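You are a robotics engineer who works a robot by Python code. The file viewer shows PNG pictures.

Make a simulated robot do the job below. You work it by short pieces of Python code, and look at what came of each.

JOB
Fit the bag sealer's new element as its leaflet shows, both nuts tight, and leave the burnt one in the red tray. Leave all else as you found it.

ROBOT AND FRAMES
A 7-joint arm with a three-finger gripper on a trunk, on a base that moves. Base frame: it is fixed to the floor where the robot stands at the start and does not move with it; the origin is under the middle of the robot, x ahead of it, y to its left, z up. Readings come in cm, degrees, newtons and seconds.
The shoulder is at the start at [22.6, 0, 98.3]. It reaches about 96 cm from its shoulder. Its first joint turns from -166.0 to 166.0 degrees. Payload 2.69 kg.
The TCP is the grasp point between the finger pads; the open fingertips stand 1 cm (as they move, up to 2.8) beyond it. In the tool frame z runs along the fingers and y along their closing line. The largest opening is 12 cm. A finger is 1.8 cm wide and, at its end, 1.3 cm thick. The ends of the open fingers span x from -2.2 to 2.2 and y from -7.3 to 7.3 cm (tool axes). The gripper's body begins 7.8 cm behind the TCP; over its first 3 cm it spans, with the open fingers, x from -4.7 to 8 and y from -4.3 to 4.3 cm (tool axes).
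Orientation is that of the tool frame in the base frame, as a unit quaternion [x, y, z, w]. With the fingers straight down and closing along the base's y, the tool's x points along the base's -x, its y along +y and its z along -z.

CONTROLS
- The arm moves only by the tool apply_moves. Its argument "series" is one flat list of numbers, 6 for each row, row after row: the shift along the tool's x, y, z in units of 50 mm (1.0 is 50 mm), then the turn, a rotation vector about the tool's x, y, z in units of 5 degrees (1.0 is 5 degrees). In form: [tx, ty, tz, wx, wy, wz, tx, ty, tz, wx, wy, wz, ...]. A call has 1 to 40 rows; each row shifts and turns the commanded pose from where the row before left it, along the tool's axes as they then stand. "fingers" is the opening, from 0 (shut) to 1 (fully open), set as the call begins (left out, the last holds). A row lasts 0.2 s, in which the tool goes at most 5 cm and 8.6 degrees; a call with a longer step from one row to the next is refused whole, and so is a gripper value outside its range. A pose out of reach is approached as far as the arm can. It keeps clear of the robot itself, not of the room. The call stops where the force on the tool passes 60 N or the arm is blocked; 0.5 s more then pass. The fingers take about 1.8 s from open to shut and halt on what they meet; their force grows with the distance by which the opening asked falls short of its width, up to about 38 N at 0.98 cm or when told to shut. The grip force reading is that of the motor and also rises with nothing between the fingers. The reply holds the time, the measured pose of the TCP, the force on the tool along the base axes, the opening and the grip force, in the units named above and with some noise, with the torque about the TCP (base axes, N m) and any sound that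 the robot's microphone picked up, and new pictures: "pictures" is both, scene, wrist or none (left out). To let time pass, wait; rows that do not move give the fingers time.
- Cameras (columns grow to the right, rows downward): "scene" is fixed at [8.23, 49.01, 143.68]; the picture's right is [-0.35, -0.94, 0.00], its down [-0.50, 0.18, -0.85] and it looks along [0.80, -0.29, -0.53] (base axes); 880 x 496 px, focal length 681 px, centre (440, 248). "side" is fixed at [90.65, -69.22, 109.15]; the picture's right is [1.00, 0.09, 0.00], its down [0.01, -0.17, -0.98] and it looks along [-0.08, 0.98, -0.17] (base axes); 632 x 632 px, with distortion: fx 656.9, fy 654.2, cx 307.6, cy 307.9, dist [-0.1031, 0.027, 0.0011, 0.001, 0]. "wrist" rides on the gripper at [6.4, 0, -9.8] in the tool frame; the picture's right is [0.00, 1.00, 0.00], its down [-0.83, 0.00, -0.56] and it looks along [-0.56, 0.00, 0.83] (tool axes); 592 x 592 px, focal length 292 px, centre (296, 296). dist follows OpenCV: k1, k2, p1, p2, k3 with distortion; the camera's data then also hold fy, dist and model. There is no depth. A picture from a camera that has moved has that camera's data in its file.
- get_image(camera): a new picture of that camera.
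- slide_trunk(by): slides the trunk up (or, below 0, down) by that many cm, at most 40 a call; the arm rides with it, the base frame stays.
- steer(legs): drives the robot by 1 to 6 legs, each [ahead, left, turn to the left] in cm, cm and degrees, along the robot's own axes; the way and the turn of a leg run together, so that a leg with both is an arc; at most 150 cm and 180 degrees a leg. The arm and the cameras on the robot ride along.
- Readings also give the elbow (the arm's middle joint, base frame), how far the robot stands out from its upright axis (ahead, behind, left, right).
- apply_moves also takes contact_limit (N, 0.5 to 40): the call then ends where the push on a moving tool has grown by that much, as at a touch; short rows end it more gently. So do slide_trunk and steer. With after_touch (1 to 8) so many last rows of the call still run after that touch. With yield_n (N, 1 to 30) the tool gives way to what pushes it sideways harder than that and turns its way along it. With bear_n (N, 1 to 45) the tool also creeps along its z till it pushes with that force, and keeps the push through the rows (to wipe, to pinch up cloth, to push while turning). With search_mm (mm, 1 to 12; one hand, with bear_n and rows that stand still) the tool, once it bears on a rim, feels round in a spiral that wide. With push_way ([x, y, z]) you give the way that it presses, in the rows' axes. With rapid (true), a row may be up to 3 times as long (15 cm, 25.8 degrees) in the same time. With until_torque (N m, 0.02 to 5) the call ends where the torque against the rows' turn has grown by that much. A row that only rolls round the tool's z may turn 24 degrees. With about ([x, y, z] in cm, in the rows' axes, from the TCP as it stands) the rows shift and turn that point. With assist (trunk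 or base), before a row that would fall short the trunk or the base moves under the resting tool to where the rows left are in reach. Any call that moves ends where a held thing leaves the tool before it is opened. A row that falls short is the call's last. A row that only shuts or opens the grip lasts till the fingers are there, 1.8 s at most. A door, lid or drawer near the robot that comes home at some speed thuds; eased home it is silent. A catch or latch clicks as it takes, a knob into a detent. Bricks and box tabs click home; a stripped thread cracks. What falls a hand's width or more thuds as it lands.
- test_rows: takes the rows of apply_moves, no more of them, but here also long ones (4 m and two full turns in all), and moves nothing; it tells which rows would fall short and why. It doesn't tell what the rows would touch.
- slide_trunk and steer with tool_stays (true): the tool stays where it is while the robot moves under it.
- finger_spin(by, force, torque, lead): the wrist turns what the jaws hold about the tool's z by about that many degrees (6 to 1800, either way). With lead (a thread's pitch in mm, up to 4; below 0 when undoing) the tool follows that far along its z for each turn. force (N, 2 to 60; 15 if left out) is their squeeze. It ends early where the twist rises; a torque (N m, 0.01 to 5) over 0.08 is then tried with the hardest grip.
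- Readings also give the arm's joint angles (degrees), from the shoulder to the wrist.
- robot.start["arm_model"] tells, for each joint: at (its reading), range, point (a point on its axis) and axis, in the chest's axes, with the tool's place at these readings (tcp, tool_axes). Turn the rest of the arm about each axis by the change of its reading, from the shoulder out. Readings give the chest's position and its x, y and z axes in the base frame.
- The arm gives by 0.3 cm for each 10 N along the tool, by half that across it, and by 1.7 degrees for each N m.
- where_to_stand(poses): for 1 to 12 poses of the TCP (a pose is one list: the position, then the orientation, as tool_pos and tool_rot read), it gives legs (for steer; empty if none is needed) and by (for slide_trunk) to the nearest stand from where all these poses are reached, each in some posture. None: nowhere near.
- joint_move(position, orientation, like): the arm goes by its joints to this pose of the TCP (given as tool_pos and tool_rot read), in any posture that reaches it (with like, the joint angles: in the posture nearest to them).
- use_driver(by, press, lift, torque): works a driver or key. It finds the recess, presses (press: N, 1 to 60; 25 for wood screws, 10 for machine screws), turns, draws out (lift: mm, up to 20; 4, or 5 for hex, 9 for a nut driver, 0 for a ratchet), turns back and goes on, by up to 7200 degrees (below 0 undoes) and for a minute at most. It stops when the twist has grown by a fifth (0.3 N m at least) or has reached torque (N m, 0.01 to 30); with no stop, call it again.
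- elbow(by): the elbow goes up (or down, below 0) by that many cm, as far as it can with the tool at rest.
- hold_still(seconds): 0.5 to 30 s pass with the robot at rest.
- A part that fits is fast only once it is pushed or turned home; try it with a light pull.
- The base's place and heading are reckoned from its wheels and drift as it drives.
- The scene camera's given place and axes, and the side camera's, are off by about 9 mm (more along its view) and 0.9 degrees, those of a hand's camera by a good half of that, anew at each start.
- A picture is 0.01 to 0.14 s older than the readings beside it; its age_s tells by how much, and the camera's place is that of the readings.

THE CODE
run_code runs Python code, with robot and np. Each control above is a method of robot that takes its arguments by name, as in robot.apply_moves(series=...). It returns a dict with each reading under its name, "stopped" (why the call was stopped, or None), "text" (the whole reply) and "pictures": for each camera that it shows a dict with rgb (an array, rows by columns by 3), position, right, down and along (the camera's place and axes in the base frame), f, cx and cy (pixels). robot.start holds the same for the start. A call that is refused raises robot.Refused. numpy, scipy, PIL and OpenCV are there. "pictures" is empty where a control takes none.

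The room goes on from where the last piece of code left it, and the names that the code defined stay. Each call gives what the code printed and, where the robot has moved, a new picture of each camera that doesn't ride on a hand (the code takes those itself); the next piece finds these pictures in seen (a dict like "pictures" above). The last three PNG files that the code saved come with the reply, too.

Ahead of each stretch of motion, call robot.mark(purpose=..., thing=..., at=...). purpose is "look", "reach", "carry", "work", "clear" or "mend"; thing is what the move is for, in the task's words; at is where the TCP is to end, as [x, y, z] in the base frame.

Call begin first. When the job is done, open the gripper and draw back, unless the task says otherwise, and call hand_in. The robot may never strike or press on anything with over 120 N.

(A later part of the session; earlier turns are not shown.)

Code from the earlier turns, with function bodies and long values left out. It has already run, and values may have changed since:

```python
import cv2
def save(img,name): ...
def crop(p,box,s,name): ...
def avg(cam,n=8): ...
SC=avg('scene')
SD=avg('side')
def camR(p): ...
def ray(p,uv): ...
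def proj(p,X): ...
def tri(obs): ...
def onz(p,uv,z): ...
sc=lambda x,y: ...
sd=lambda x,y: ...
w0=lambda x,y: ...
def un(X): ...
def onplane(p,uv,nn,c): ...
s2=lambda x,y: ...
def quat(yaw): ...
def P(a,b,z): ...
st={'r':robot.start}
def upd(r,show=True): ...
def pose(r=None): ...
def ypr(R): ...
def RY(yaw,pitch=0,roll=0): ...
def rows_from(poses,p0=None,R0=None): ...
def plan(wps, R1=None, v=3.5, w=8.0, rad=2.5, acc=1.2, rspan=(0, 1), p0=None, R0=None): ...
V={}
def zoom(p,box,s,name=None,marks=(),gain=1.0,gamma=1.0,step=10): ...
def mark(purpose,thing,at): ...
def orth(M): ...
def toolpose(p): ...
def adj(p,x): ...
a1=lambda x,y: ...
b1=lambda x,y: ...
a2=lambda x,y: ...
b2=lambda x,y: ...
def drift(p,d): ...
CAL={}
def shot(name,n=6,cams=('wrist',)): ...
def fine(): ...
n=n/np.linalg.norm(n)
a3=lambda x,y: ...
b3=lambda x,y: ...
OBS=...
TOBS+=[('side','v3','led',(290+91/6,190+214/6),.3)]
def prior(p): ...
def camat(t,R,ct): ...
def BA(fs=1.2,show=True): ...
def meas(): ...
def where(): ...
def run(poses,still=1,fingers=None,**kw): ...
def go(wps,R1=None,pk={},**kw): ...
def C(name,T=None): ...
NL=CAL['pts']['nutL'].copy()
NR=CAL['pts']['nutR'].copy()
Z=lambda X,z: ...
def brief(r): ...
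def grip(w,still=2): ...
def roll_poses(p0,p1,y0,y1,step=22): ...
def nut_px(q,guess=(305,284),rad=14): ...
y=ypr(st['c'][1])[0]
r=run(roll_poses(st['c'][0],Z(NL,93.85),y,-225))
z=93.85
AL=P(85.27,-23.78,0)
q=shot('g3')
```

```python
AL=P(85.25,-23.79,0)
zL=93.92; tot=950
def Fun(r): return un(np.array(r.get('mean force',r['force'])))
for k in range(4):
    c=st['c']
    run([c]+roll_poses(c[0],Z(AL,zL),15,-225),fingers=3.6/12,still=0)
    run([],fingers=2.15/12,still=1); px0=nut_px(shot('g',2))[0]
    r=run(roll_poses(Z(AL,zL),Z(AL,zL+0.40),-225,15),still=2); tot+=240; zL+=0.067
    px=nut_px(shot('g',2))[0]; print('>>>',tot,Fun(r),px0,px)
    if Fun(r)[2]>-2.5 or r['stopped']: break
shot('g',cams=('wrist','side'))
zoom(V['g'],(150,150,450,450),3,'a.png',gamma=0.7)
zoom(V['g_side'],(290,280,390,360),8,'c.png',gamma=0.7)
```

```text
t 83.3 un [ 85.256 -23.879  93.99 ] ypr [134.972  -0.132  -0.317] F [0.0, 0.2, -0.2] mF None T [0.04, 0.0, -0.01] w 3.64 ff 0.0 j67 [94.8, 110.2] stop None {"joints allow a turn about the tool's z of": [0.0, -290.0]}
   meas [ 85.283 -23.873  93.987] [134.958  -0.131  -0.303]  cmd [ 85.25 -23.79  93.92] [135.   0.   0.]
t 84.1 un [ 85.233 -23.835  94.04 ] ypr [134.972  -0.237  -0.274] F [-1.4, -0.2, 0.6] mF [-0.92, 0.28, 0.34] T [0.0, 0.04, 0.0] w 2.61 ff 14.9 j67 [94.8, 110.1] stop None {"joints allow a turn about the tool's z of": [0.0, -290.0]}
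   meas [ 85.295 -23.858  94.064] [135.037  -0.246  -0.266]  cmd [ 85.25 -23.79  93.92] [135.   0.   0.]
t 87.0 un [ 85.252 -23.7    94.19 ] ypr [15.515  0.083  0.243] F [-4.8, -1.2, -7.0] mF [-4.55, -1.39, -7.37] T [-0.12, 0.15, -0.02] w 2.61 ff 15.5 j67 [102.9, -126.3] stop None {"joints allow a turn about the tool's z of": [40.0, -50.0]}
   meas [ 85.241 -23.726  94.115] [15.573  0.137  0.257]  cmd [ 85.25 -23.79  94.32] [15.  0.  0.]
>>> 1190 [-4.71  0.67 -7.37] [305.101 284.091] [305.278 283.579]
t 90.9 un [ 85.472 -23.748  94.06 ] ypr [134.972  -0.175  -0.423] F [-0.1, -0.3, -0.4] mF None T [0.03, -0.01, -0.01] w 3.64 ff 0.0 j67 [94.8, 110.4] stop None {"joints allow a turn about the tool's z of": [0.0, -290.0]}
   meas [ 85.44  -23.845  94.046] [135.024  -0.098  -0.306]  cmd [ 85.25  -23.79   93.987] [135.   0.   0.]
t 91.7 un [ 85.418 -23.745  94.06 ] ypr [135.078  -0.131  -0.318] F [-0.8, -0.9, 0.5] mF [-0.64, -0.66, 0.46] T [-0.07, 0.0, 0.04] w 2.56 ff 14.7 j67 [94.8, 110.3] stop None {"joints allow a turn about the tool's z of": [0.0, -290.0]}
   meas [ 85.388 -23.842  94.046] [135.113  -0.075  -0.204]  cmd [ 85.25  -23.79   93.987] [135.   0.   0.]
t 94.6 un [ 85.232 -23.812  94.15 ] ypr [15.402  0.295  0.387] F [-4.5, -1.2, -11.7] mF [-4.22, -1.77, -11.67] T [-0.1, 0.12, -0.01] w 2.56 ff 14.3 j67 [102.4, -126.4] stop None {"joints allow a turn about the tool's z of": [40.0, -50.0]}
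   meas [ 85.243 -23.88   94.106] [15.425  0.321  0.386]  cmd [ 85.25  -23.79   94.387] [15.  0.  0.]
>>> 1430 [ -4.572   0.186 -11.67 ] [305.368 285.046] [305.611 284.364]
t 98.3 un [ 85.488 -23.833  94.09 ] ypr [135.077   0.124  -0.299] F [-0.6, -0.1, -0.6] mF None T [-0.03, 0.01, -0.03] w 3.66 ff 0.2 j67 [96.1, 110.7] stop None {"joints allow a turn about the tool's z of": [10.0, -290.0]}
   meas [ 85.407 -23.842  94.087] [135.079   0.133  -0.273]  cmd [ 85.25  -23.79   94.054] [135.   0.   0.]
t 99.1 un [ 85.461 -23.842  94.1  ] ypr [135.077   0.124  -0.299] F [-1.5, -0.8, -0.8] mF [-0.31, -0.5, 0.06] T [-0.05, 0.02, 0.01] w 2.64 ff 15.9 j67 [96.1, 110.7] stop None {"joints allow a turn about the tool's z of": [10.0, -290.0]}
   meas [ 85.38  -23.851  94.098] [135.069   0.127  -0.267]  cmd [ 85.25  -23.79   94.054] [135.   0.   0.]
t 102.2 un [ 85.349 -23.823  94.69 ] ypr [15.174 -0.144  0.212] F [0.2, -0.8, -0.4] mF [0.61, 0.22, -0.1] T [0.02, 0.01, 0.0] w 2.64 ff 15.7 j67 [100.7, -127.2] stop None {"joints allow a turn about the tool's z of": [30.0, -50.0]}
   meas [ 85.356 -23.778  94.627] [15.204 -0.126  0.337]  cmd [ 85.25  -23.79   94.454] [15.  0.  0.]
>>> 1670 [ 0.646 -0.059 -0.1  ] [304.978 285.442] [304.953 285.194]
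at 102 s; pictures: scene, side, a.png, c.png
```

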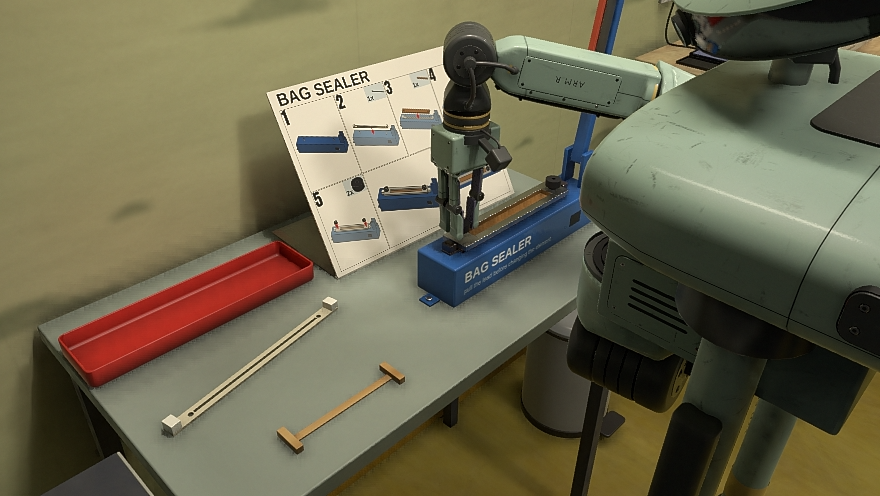

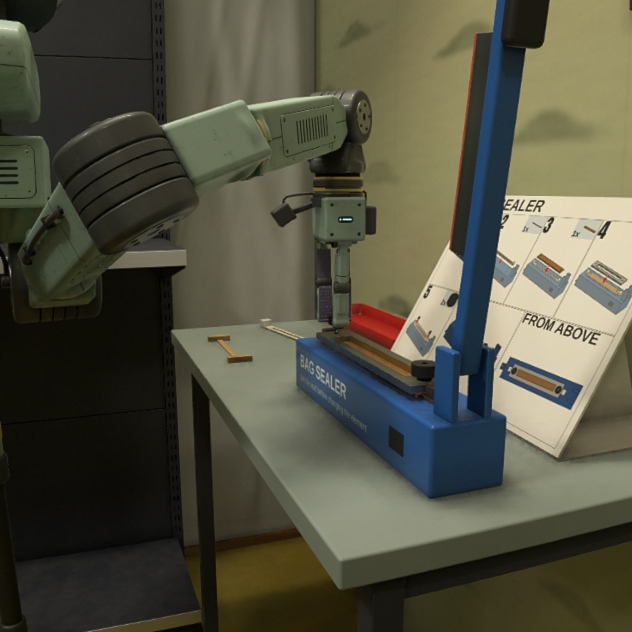

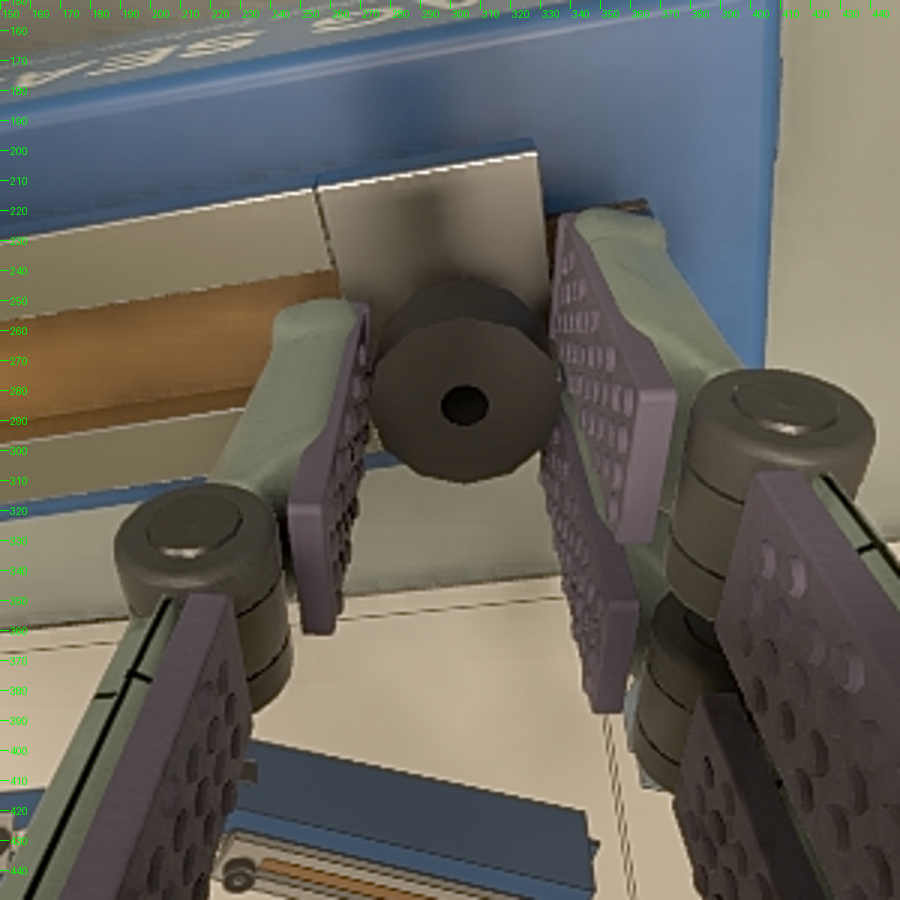

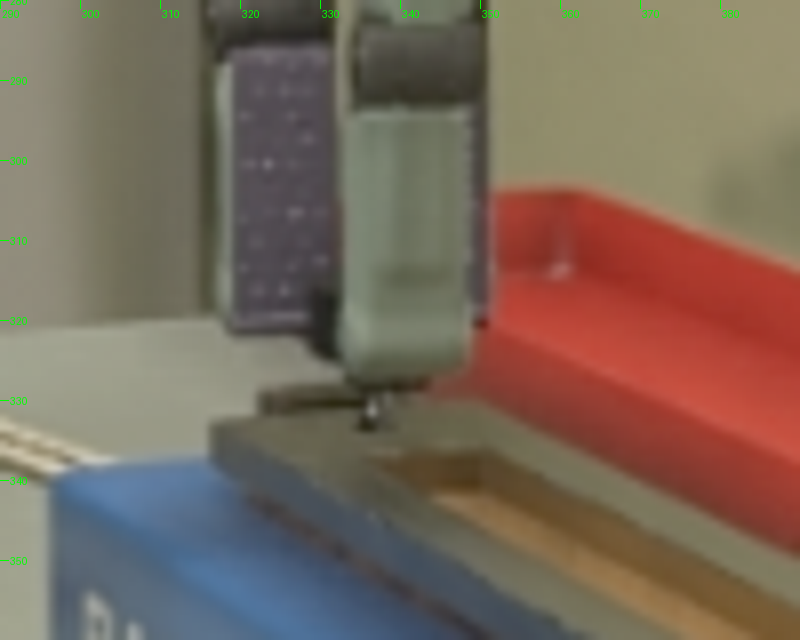

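```python
SPL=P(77.3,-14.5,0)
mark('carry','left nut',Z(SPL,85.35))
st['c']=meas()
go([Z(st['c'][0],97.0),Z(SPL,96.0),Z(SPL,86.3)],RY(-65),still=0,pk=dict(rad=4,rspan=(0.05,0.95)))
r=go([Z(SPL,84.9)],pk=dict(v=0.15),still=0,contact_limit=3); print(r['text'])
shot('g',cams=('wrist','side'));print(nut_px(V['g']))
zoom(V['g'],(150,150,450,450),3,'a.png',gamma=0.7)
zoom(V['g_side'],(200,330,300,420),8,'c.png',gamma=0.7)
```

```text
t 105.3 un [ 77.28 -14.57  86.24] ypr [-64.995   0.026   0.255] F [0.6, 0.7, -1.2] mF None T [-0.01, 0.0, 0.01] w 2.64 ff 15.9 j67 [86.4, -27.4] stop None {"joints allow a turn about the tool's z of": [20.0, -150.0]}
   meas [ 77.303 -14.643  86.118] [-64.955   0.082   0.271]  cmd [ 77.3 -14.5  86.3] [-65.   0.   0.]
t 107.5 un [ 77.387 -14.554  85.44 ] ypr [-64.934   0.026   0.255] F [0.7, -0.1, 0.1] mF None T [0.02, 0.0, 0.03] w 2.64 ff 16.0 j67 [85.7, -27.0] stop stopped in row 9: the force on the tool changed by as much as was asked; the commanded pose now lies on the row's line, as far along as the tool got {"joints allow a turn about the tool's z of": [30.0, -150.0], 'stopped in row 9': "the force on the tool changed by as much as was asked; the commanded pose now lies on the row's line, as far along as the tool got"}
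   meas [ 77.396 -14.569  85.394] [-64.906   0.02    0.213]  cmd [ 77.396 -14.569  85.394] [-64.906   0.02    0.213]
time_s: 107.5
tool_pos: [76.26, 19.62, 85.44]
tool_rot: [0.537, 0.844, 0.002, 0.001]
force: [0.7, -0.1, 0.1]
torque: [0.02, 0.0, 0.03]
grip_width: 2.64
finger_force: 16.0
joint angles: [82.3, 107.9, -72.2, 143.6, -65.5, 85.7, -27.0]
elbow: [71.69, -16.26, 109.98]
joints allow a turn about the tool's z of: [30.0, -150.0]
trunk travel left (down, up): [-55.7, 5.6]
robot x, y, heading: [29.99, 1.31, 24.7]
stands out: [54.5, 30.6, 30.6, 40.3]
chest position: [41.42, 6.38, 97.98]
chest axes: [[0.907, 0.4211, 0.0], [-0.4211, 0.907, 0.0], [0.0, 0.0, 1.0]]
stopped in row 9: the force on the tool changed by as much as was asked; the commanded pose now lies on the row's line, as far along as the tool got
(array([305.027, 285.273]), np.float64(169.61818181818182))
at 107 s; pictures: scene, side, a.png, c.png
```

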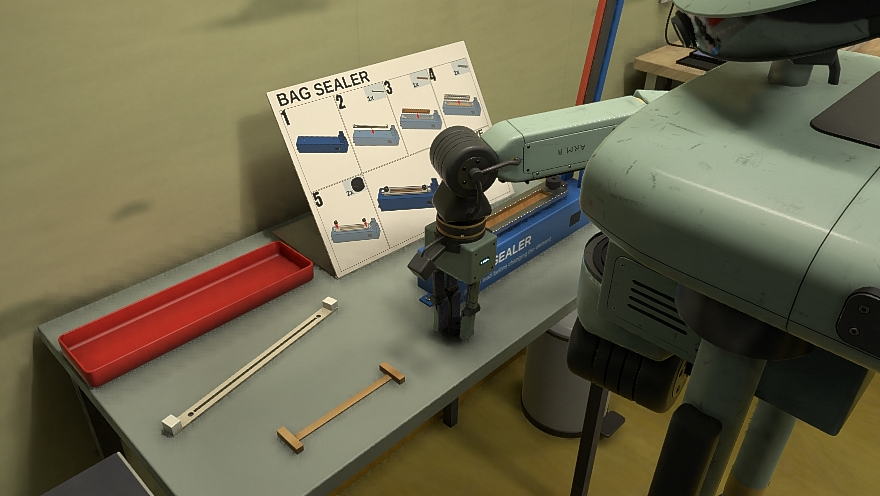

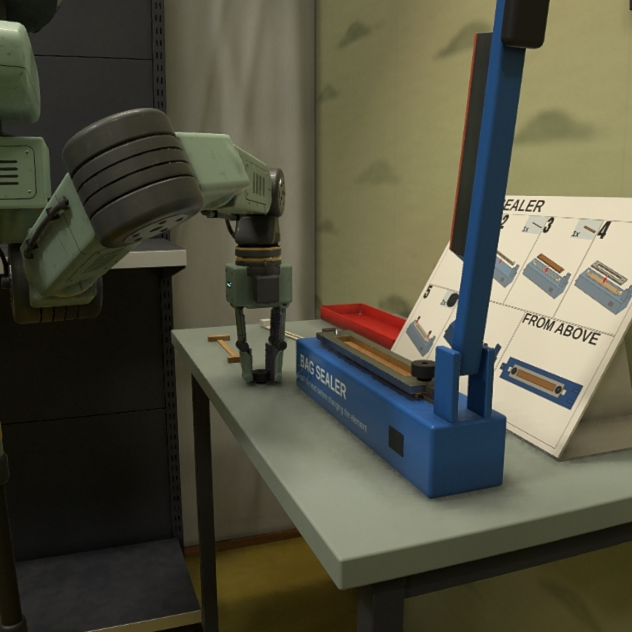

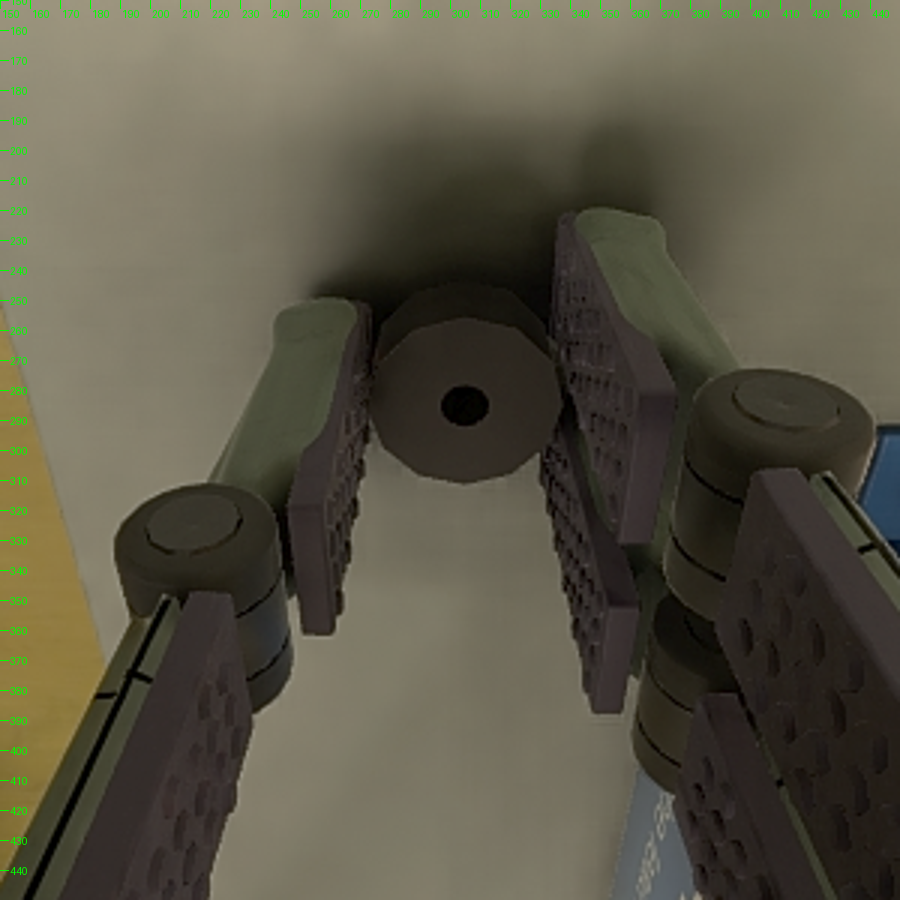

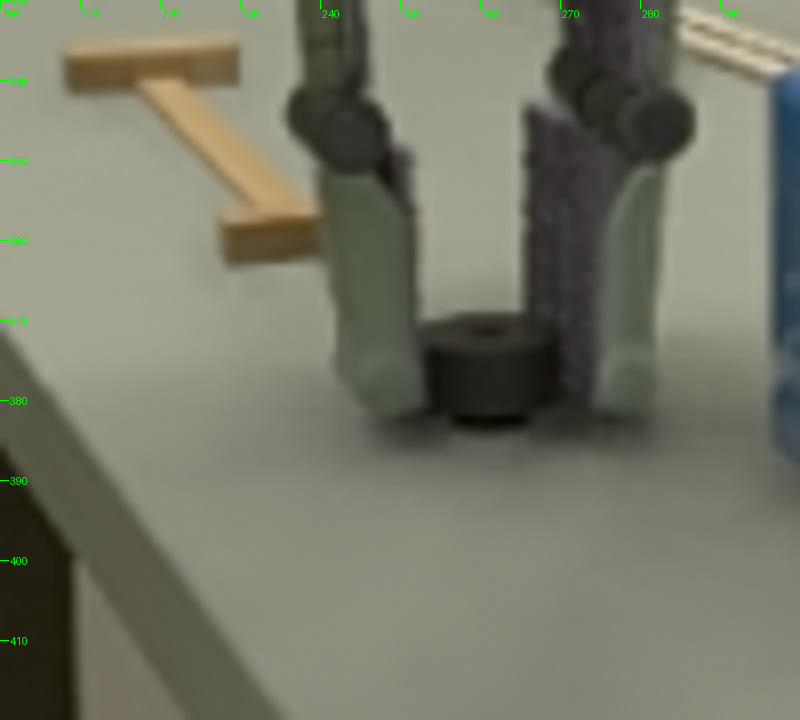

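```python
NUT1=meas()
mark('clear','left nut',Z(SPL,90))
grip(4.0,still=1)
TILT=-6
def npose(A,z,yaw,tilt=TILT):
    R=RY(yaw,tilt); return (Z(A,z-2.2)-R.apply([0,0,2.2]),R)
AR=Z(NR,0)
mark('reach','right nut',npose(AR,93.7,-65)[0])
p,R=npose(AR,96.3,-65)
r=go([Z(SPL,97.5),P(84.5,-38,98.5),p],R,pk=dict(rad=5,rspan=(0.3,0.85))); print(r['joint angles'],un(np.array(r['elbow'])))
shot('v6',cams=('wrist','side','scene')); q=C('v6')
zoom(q,(200,150,400,450),4,'a.png',gamma=0.7,marks=[proj(q,np.array([CAL['pts'][k] for k in('nutR','fRF','fRB','sRF','sRB')]))])
zoom(V['v6_side'],(300,130,540,420),4,'c.png',gamma=0.7)
print(nut_px(q,proj(q,NR),11),proj(q,NR))
```

```text
t 108.1 un [ 77.308 -14.628  85.36 ] ypr [-64.934   0.026   0.255] F [-0.3, -0.2, -0.1] mF [0.05, -0.35, -0.02] T [0.01, 0.0, 0.01] w 4.06 ff 0.1 j67 [85.7, -27.1] stop None {"joints allow a turn about the tool's z of": [30.0, -150.0]}
   meas [ 77.337 -14.623  85.354] [-64.9     0.025   0.212]  cmd [ 77.396 -14.569  85.394] [-64.906   0.02    0.213]
t 111.4 un [ 85.309 -46.438  96.2  ] ypr [-65.038  -5.812  -0.374] F [0.3, -0.8, -0.3] mF None T [0.04, -0.01, 0.03] w 4.06 ff 0.1 j67 [104.1, -82.6] stop None {"joints allow a turn about the tool's z of": [40.0, -90.0]}
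   meas [ 85.269 -46.487  96.228] [-65.082  -5.845  -0.307]  cmd [ 85.238 -46.377  96.288] [-65.  -6.   0.]
[95.3, 108.2, -73.0, 99.0, -74.7, 104.1, -82.6] [ 50.438 -45.786 110.43 ]
(array([303.061, 255.027]), np.float64(130.03030303030306)) [302.736 251.252]
at 111 s; pictures: scene, side, a.png, c.png
```

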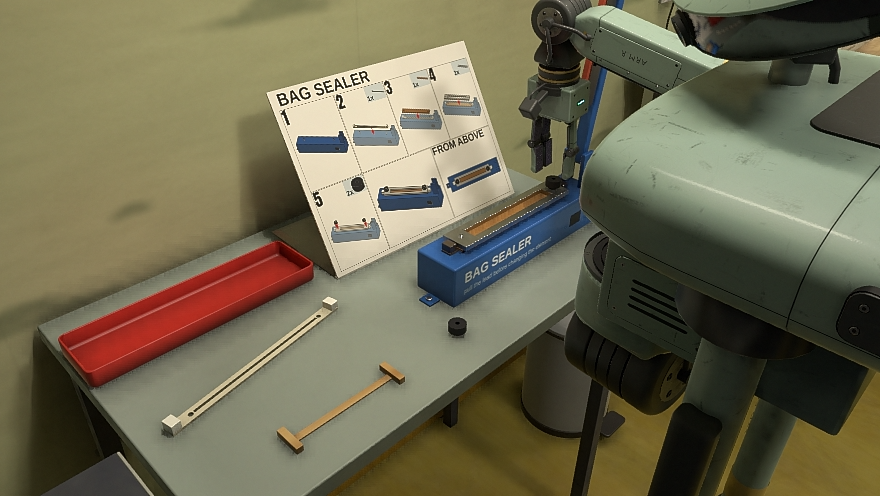

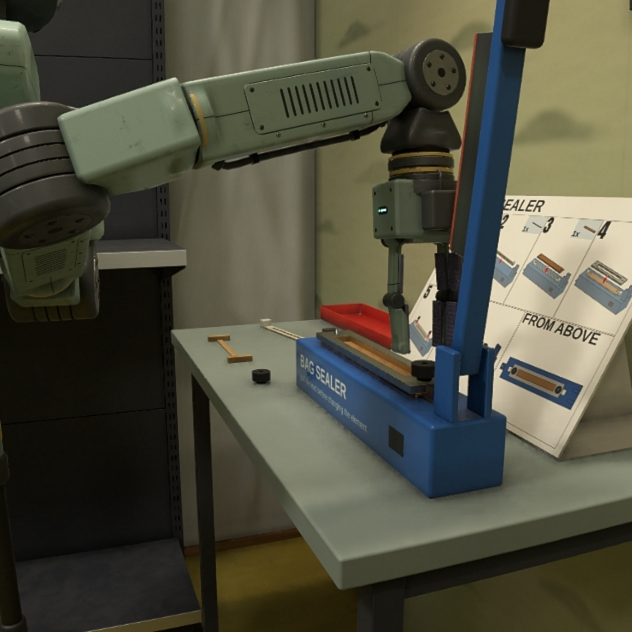

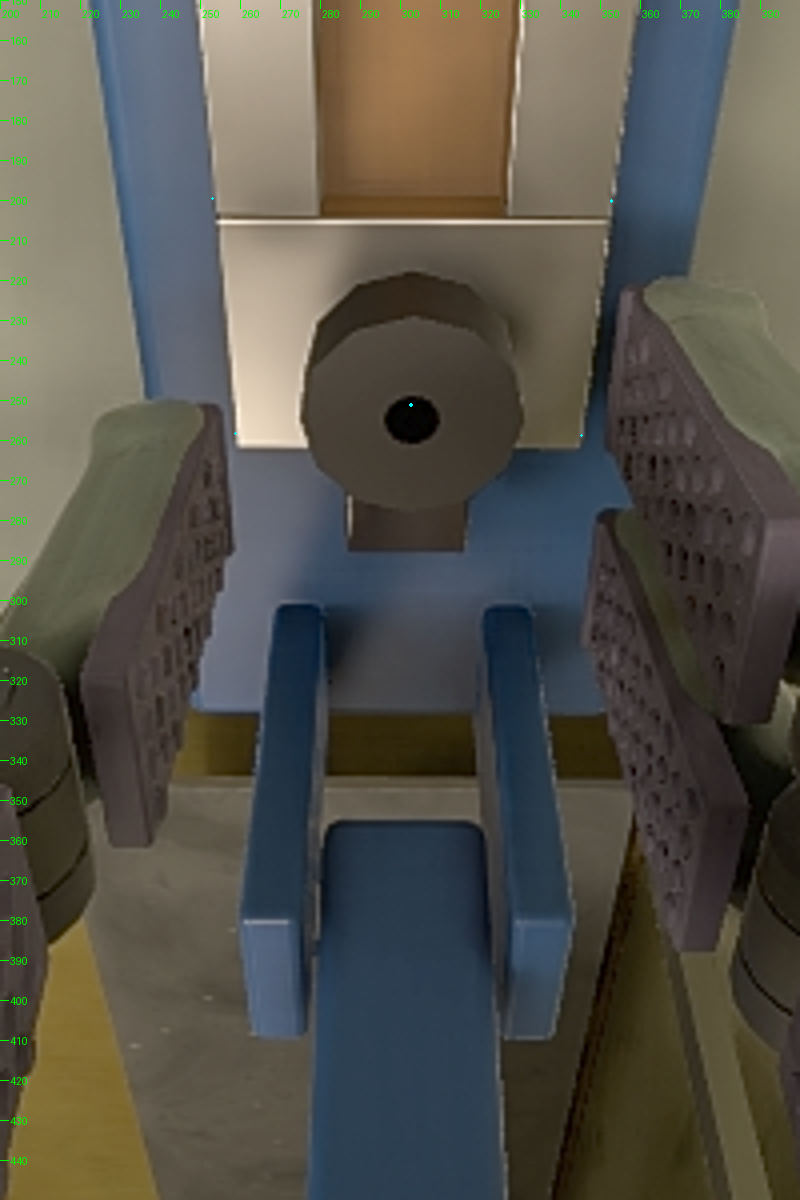

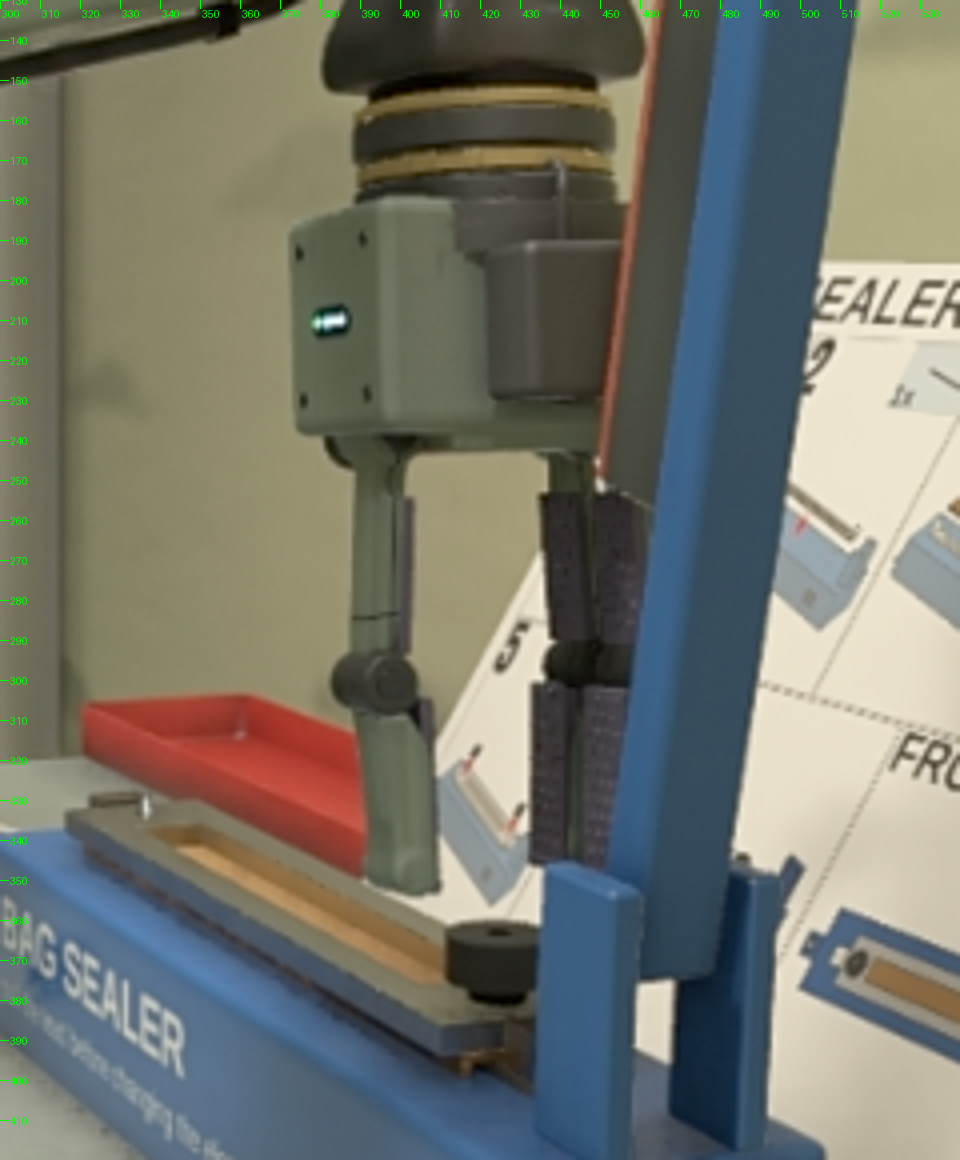

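```python
a6=lambda x,y:(200+x/4,150+y/4)
OBS+=[('v6','nutR',(303.06,255.0),.3),('v6','sRF',a6(214,218),.5),('v6','sRB',a6(611,219),.5),('v6','fRF',a6(238,448),.5),('v6','fRB',a6(582,449),.5)]
TOBS+=[('side','v6','led',(300+330/4,130+321/4),.3)]
BA()
cs,cd=adj(SC,CAL['scene']),adj(SD,CAL['side']); n0=un(CAL['pts']['nutR'])[0]
print('padlow',un(onplane(cs,s2(206,372),n,n0)),un(tri([(cs,s2(217,374)),(cd,sd(595,242))])[0]))
print('gripped nut in tool',onz(CAL['ct'],(305.2,284.3),1.55))
zoom(V['v6'],(0,0,592,592),2,'a.png',gamma=0.8,step=50)
```

```text
v1 sRF [-0.682 -0.241]
scene fLB [-0.795 -0.736]
scene fRF [ 1.291 -0.856]
side w0 led [-0.024 -0.117]
side v1 led [-0.047 -0.113]
side v2 led [-0.062  0.282]
scene v2 led [ 0.093 -0.086]
side v3 led [-0.054 -0.12 ]
side v6 led [-0.002  0.071]
cost 28.826042612622434 wrist [-0.222 -0.522  1.226  0.189 -0.089  0.16 ] [0.041 0.029 0.034 0.101 0.157 0.124] cam in tool [ 6.14  -0.323 -8.491] 
scene [-0.271  0.157 -0.93  -0.533  1.142 -0.383] side [ 0.647  0.443 -0.426 -0.033 -0.409  0.111] drift [-0.081  0.035  0.225] tip 2.7228560602065075
v1 [ 84.637 -28.213 102.892] [24.875  0.062 -0.015] [ 0.056 -0.052 -0.008 -0.017 -0.004 -0.072]
v2 [ 85.607 -23.434  99.502] [-64.837   0.004   0.202] [ 0.013 -0.004  0.052  0.006  0.028  0.04 ]
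v3 [ 85.167 -23.765  93.727] [-65.1     0.241  -0.181] [-0.032  0.005 -0.019  0.015 -0.011  0.045]
v6 [ 85.26  -46.428  96.218] [-65.099  -5.829  -0.305] [-0.033  0.05  -0.01   0.015  0.005 -0.017]
w0 [ 53.095 -37.487  93.385] [ 0.23   0.042 -0.007] [-0.001  0.    -0.01  -0.007 -0.016  0.004]
bLB [ 86.257 -20.55   90.493] [0.049 0.046 0.093]
bLF [ 84.505 -20.552  90.493] [0.048 0.046 0.093]
botFL [ 81.513 -18.531  82.073] [0.173 0.214 0.134]
botFR [ 81.397 -55.207  82.073] [0.131 0.166 0.133]
fLB [ 87.772 -22.333  90.349] [0.047 0.041 0.078]
fLF [ 83.008 -22.307  90.347] [0.042 0.042 0.077]
fRB [ 87.63  -48.299  90.348] [0.067 0.078 0.078]
fRF [ 82.867 -48.273  90.346] [0.061 0.081 0.077]
leafL [ 99.317 -10.765  82.37 ] [0.165 0.177 0.222]
nutL [ 85.373 -23.788  92.069] [0.04  0.039 0.071]
nutR [ 85.241 -46.779  92.076] [0.058 0.073 0.071]
sLB [ 87.759 -25.602  90.337] [0.046 0.04  0.076]
sLF [ 82.978 -25.574  90.339] [0.04  0.042 0.075]
sRB [ 87.639 -45.02   90.335] [0.059 0.067 0.076]
sRF [ 82.86  -44.991  90.337] [0.055 0.07  0.075]
screw [ 85.393 -17.129  82.485] [0.063 0.061 0.158]
sock [ 81.23  -48.818  85.226] [0.074 0.092 0.095]
tabFR [ 70.475 -61.155  81.683] [0.141 0.175 0.141]
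topFL [ 81.594 -18.49   88.751] [0.086 0.094 0.107]
topFR [ 81.353 -55.057  88.752] [0.128 0.156 0.107]
padlow [ 85.241 -51.803 103.637] [ 84.592 -51.721 103.764]
gripped nut in tool [0.03  0.043 1.55 ]
at 111 s; pictures: a.png
```

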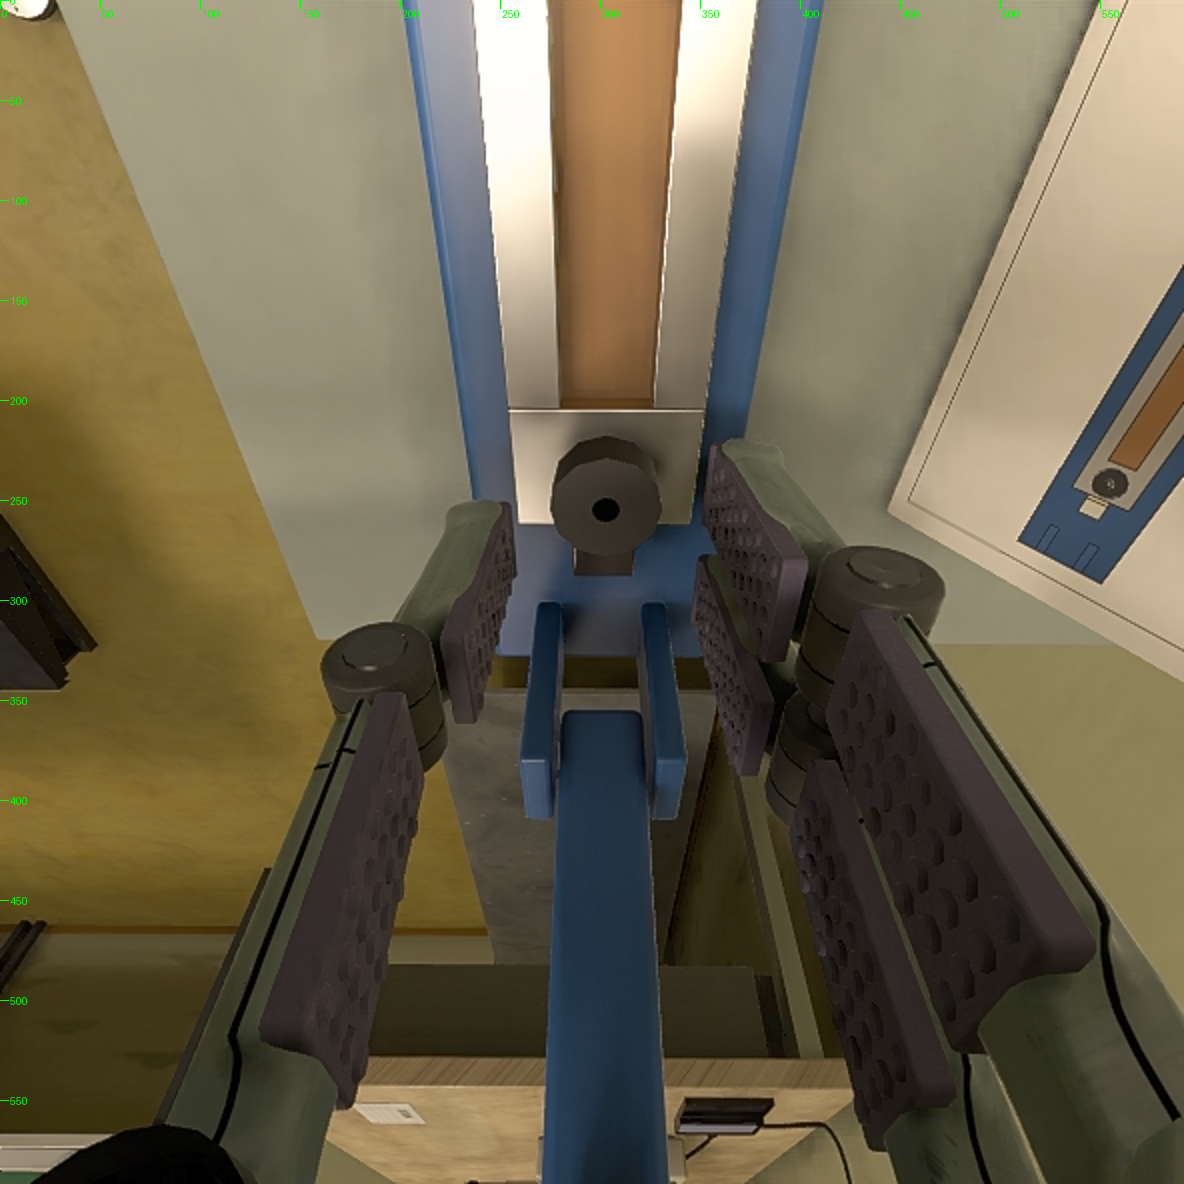

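```python
NL=CAL['pts']['nutL'].copy(); NR=CAL['pts']['nutR'].copy(); AR=Z(NR,0)
st['c']=CAL['T']['v6']
def nstroke(A,z0,z1,y0,y1,step=8.4,tilt=TILT):
    N=int(np.ceil(abs(y1-y0)/step))+1; sp=np.ones(N); sp[0]=sp[-1]=0.5; f=np.cumsum(sp)/sp.sum()
    return [npose(A,z0+(z1-z0)*x,y0+(y1-y0)*x,tilt) for x in f]
zR=93.62
r=run(nstroke(AR,96.2,zR,-65,-130),fingers=3.6/12,still=1)
q=shot('g',cams=('wrist','side','scene')); px=nut_px(q)[0]; print(px,un(onz(C('g'),px,NR[2])), 'expected',proj(C('g',st['c']),NR))
zoom(V['g'],(150,150,450,450),3,'a.png',gamma=0.7)
zoom(V['g_side'],(300,130,540,420),4,'c.png',gamma=0.7)
zoom(V['g_scene'],(480,20,640,240),5,'b.png',gamma=0.7)
```

```text
t 113.6 un [ 85.329 -46.348  93.54 ] ypr [-130.018   -6.095    0.322] F [1.0, 0.8, -0.5] mF None T [0.0, -0.03, 0.02] w 3.53 ff 0.0 j67 [101.7, -19.9] stop None {"joints allow a turn about the tool's z of": [10.0, -150.0]}
   meas [ 85.408 -46.476  93.578] [-130.063   -6.062    0.357]  cmd [ 85.449 -46.682  93.608] [-130.   -6.    0.]
[310.355 282.841] [ 85.489 -46.719  92.076] expected [304.098 286.425]
at 114 s; pictures: scene, side, a.png, c.png, b.png
```

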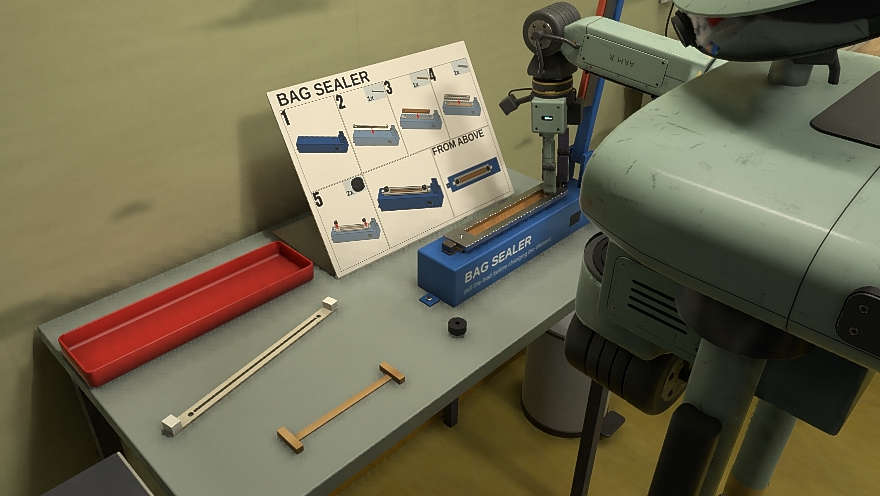

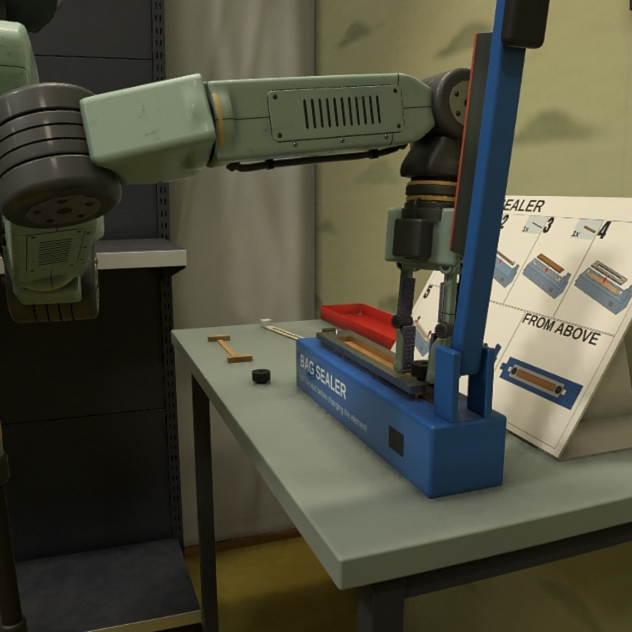

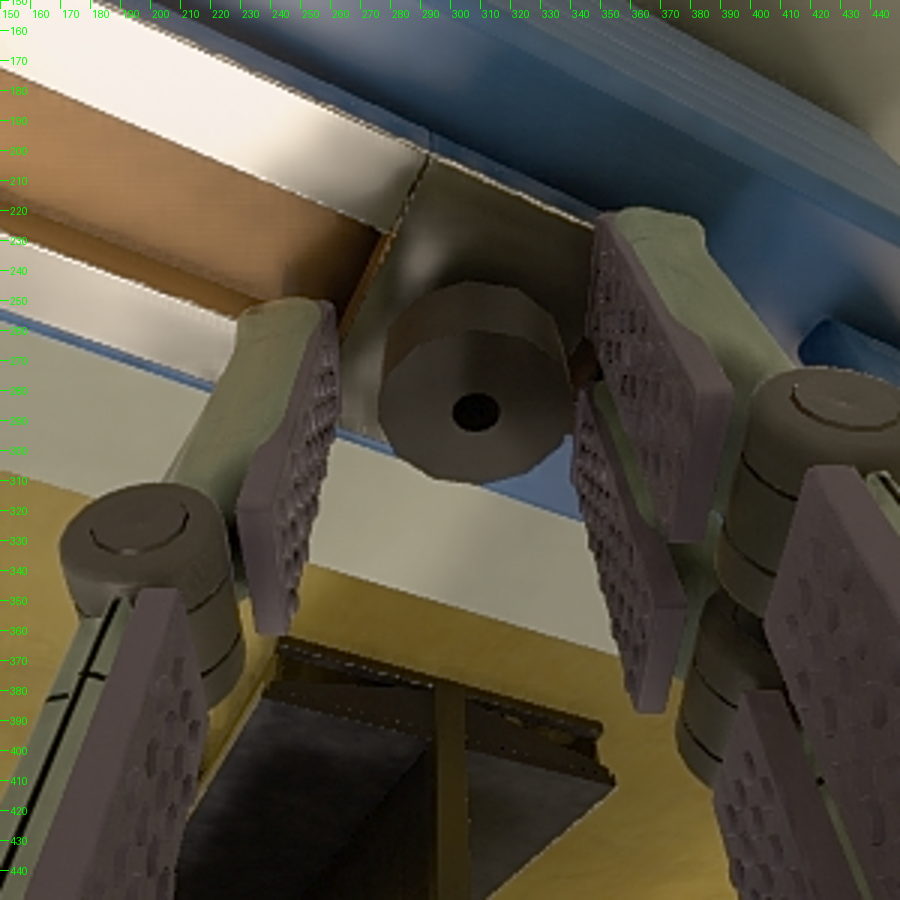

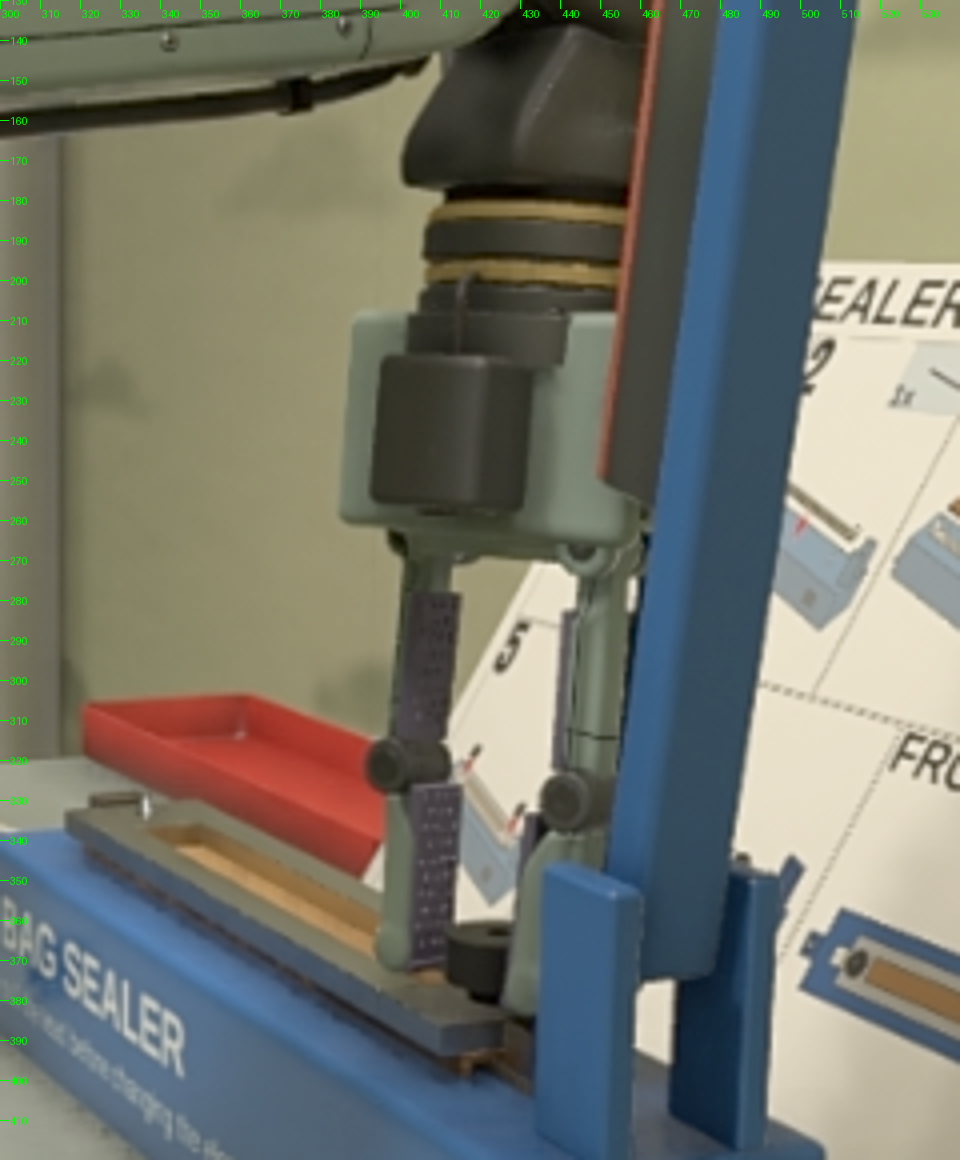

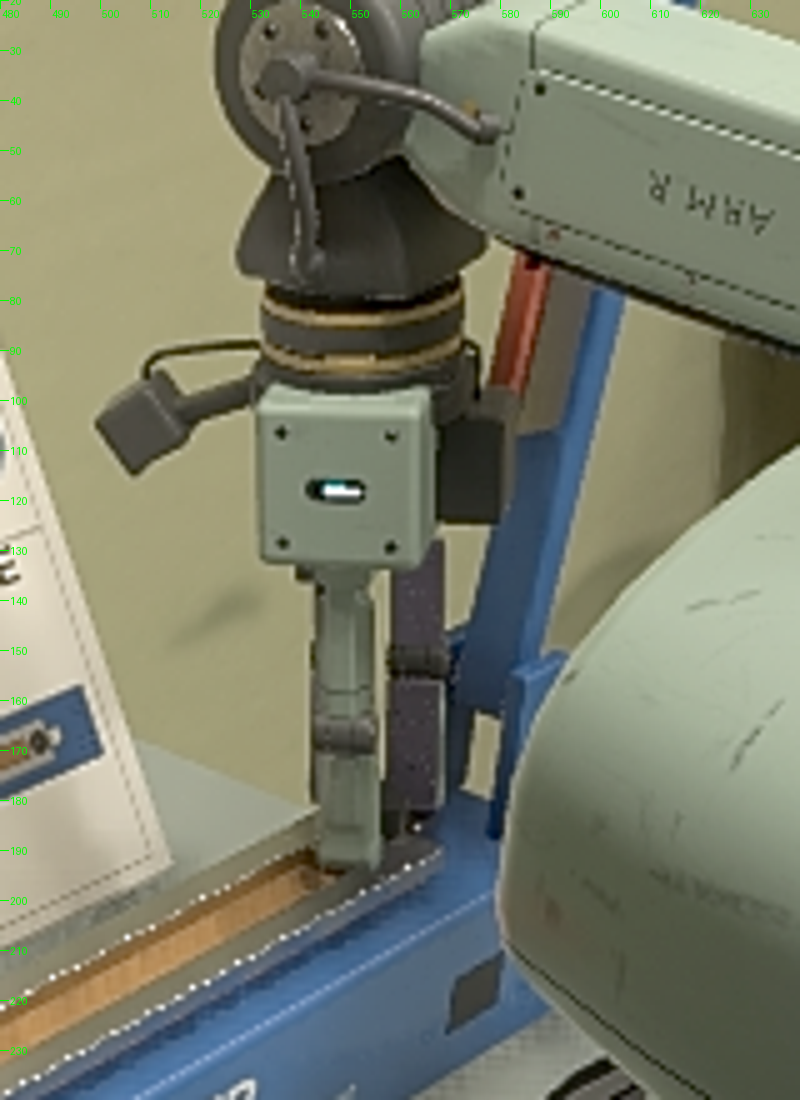

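```python
from scipy import ndimage as ndi
def nut_px(q,guess=(305,284),rad=16):
    g=q['rgb'].astype(float).sum(2); x0,y0=int(guess[0]),int(guess[1]); w=g[y0-rad:y0+rad,x0-rad:x0+rad]
    s=ndi.gaussian_filter(g,3)-ndi.gaussian_filter(g,8); s=s[y0-rad:y0+rad,x0-rad:x0+rad]; iy,ix=np.unravel_index(s.argmin(),s.shape); c=np.array([x0-rad+ix+.5,y0-rad+iy+.5])
    for it in range(3):
        pts=[]
        for a in np.linspace(0,2*np.pi,32,endpoint=False):
            rr=np.arange(3,11,.1); d=np.array([np.cos(a),np.sin(a)]); v=ndi.map_coordinates(g,[c[1]-.5+rr*d[1],c[0]-.5+rr*d[0]],order=1)
            pts.append(c+d*rr[np.argmax(ndi.gaussian_filter1d(v,6,order=1))])
        e=cv2.fitEllipse(np.float32(pts)); c=np.array(e[0])
    return c,np.array(e[1])
def recentre(ztop,A):
    q=shot('g',3); px,sz=nut_px(q); c,R=st['c']; X=onz(C('g',st['c']),px,ztop)-R.apply([0.03,0.04,0]); e=Z(X-A,0); print('   nut px',px,sz,'off',un(e)); return e
e=recentre(NR[2],AR); st['c']=(st['c'][0]-e,st['c'][1])
mark('work','right nut',npose(AR,94.4,0)[0])
run([npose(AR,zR,-130)],fingers=0,still=4)
r=run(nstroke(AR,zR,zR+0.036,-130,0),still=2); print(Fun(r))
shot('g',cams=('wrist','side','scene')); print(nut_px(V['g']))
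zoom(V['g'],(150,150,450,450),3,'a.png',gamma=0.7)
zoom(V['g_side'],(300,130,540,420),4,'c.png',gamma=0.7)
```

```text
nut px [289.471 299.312] [15.2   18.562] off [-0.917  0.28   0.   ]
t 114.6 un [ 84.98 -46.67  93.53] ypr [-130.233   -5.231    1.744] F [26.0, -4.7, 0.5] mF [25.1, -3.9, -0.18] T [-0.08, -0.55, 0.07] w 2.66 ff 37.3 j67 [100.4, -19.5] stop None {"joints allow a turn about the tool's z of": [10.0, -150.0]}
   meas [ 85.038 -46.747  93.555] [-130.218   -5.229    1.704]  cmd [ 85.449 -46.682  93.608] [-130.   -6.    0.]
t 118.5 un [ 84.751 -46.663  93.59 ] ypr [-0.362 -8.024  0.255] F [29.2, -1.7, -0.7] mF [28.96, -1.77, 0.18] T [0.27, -0.52, -0.17] w 2.6 ff 37.3 j67 [97.2, -147.4] stop None {"joints allow a turn about the tool's z of": [90.0, -20.0]}
   meas [ 84.867 -46.682  93.536] [-0.362 -7.96   0.25 ]  cmd [ 85.032 -46.681  93.644] [ 0. -6.  0.]
[ 25.479 -13.878   0.18 ]
(array([320.263, 299.332]), array([18.314, 18.538]))
at 119 s; pictures: scene, side, a.png, c.png
```

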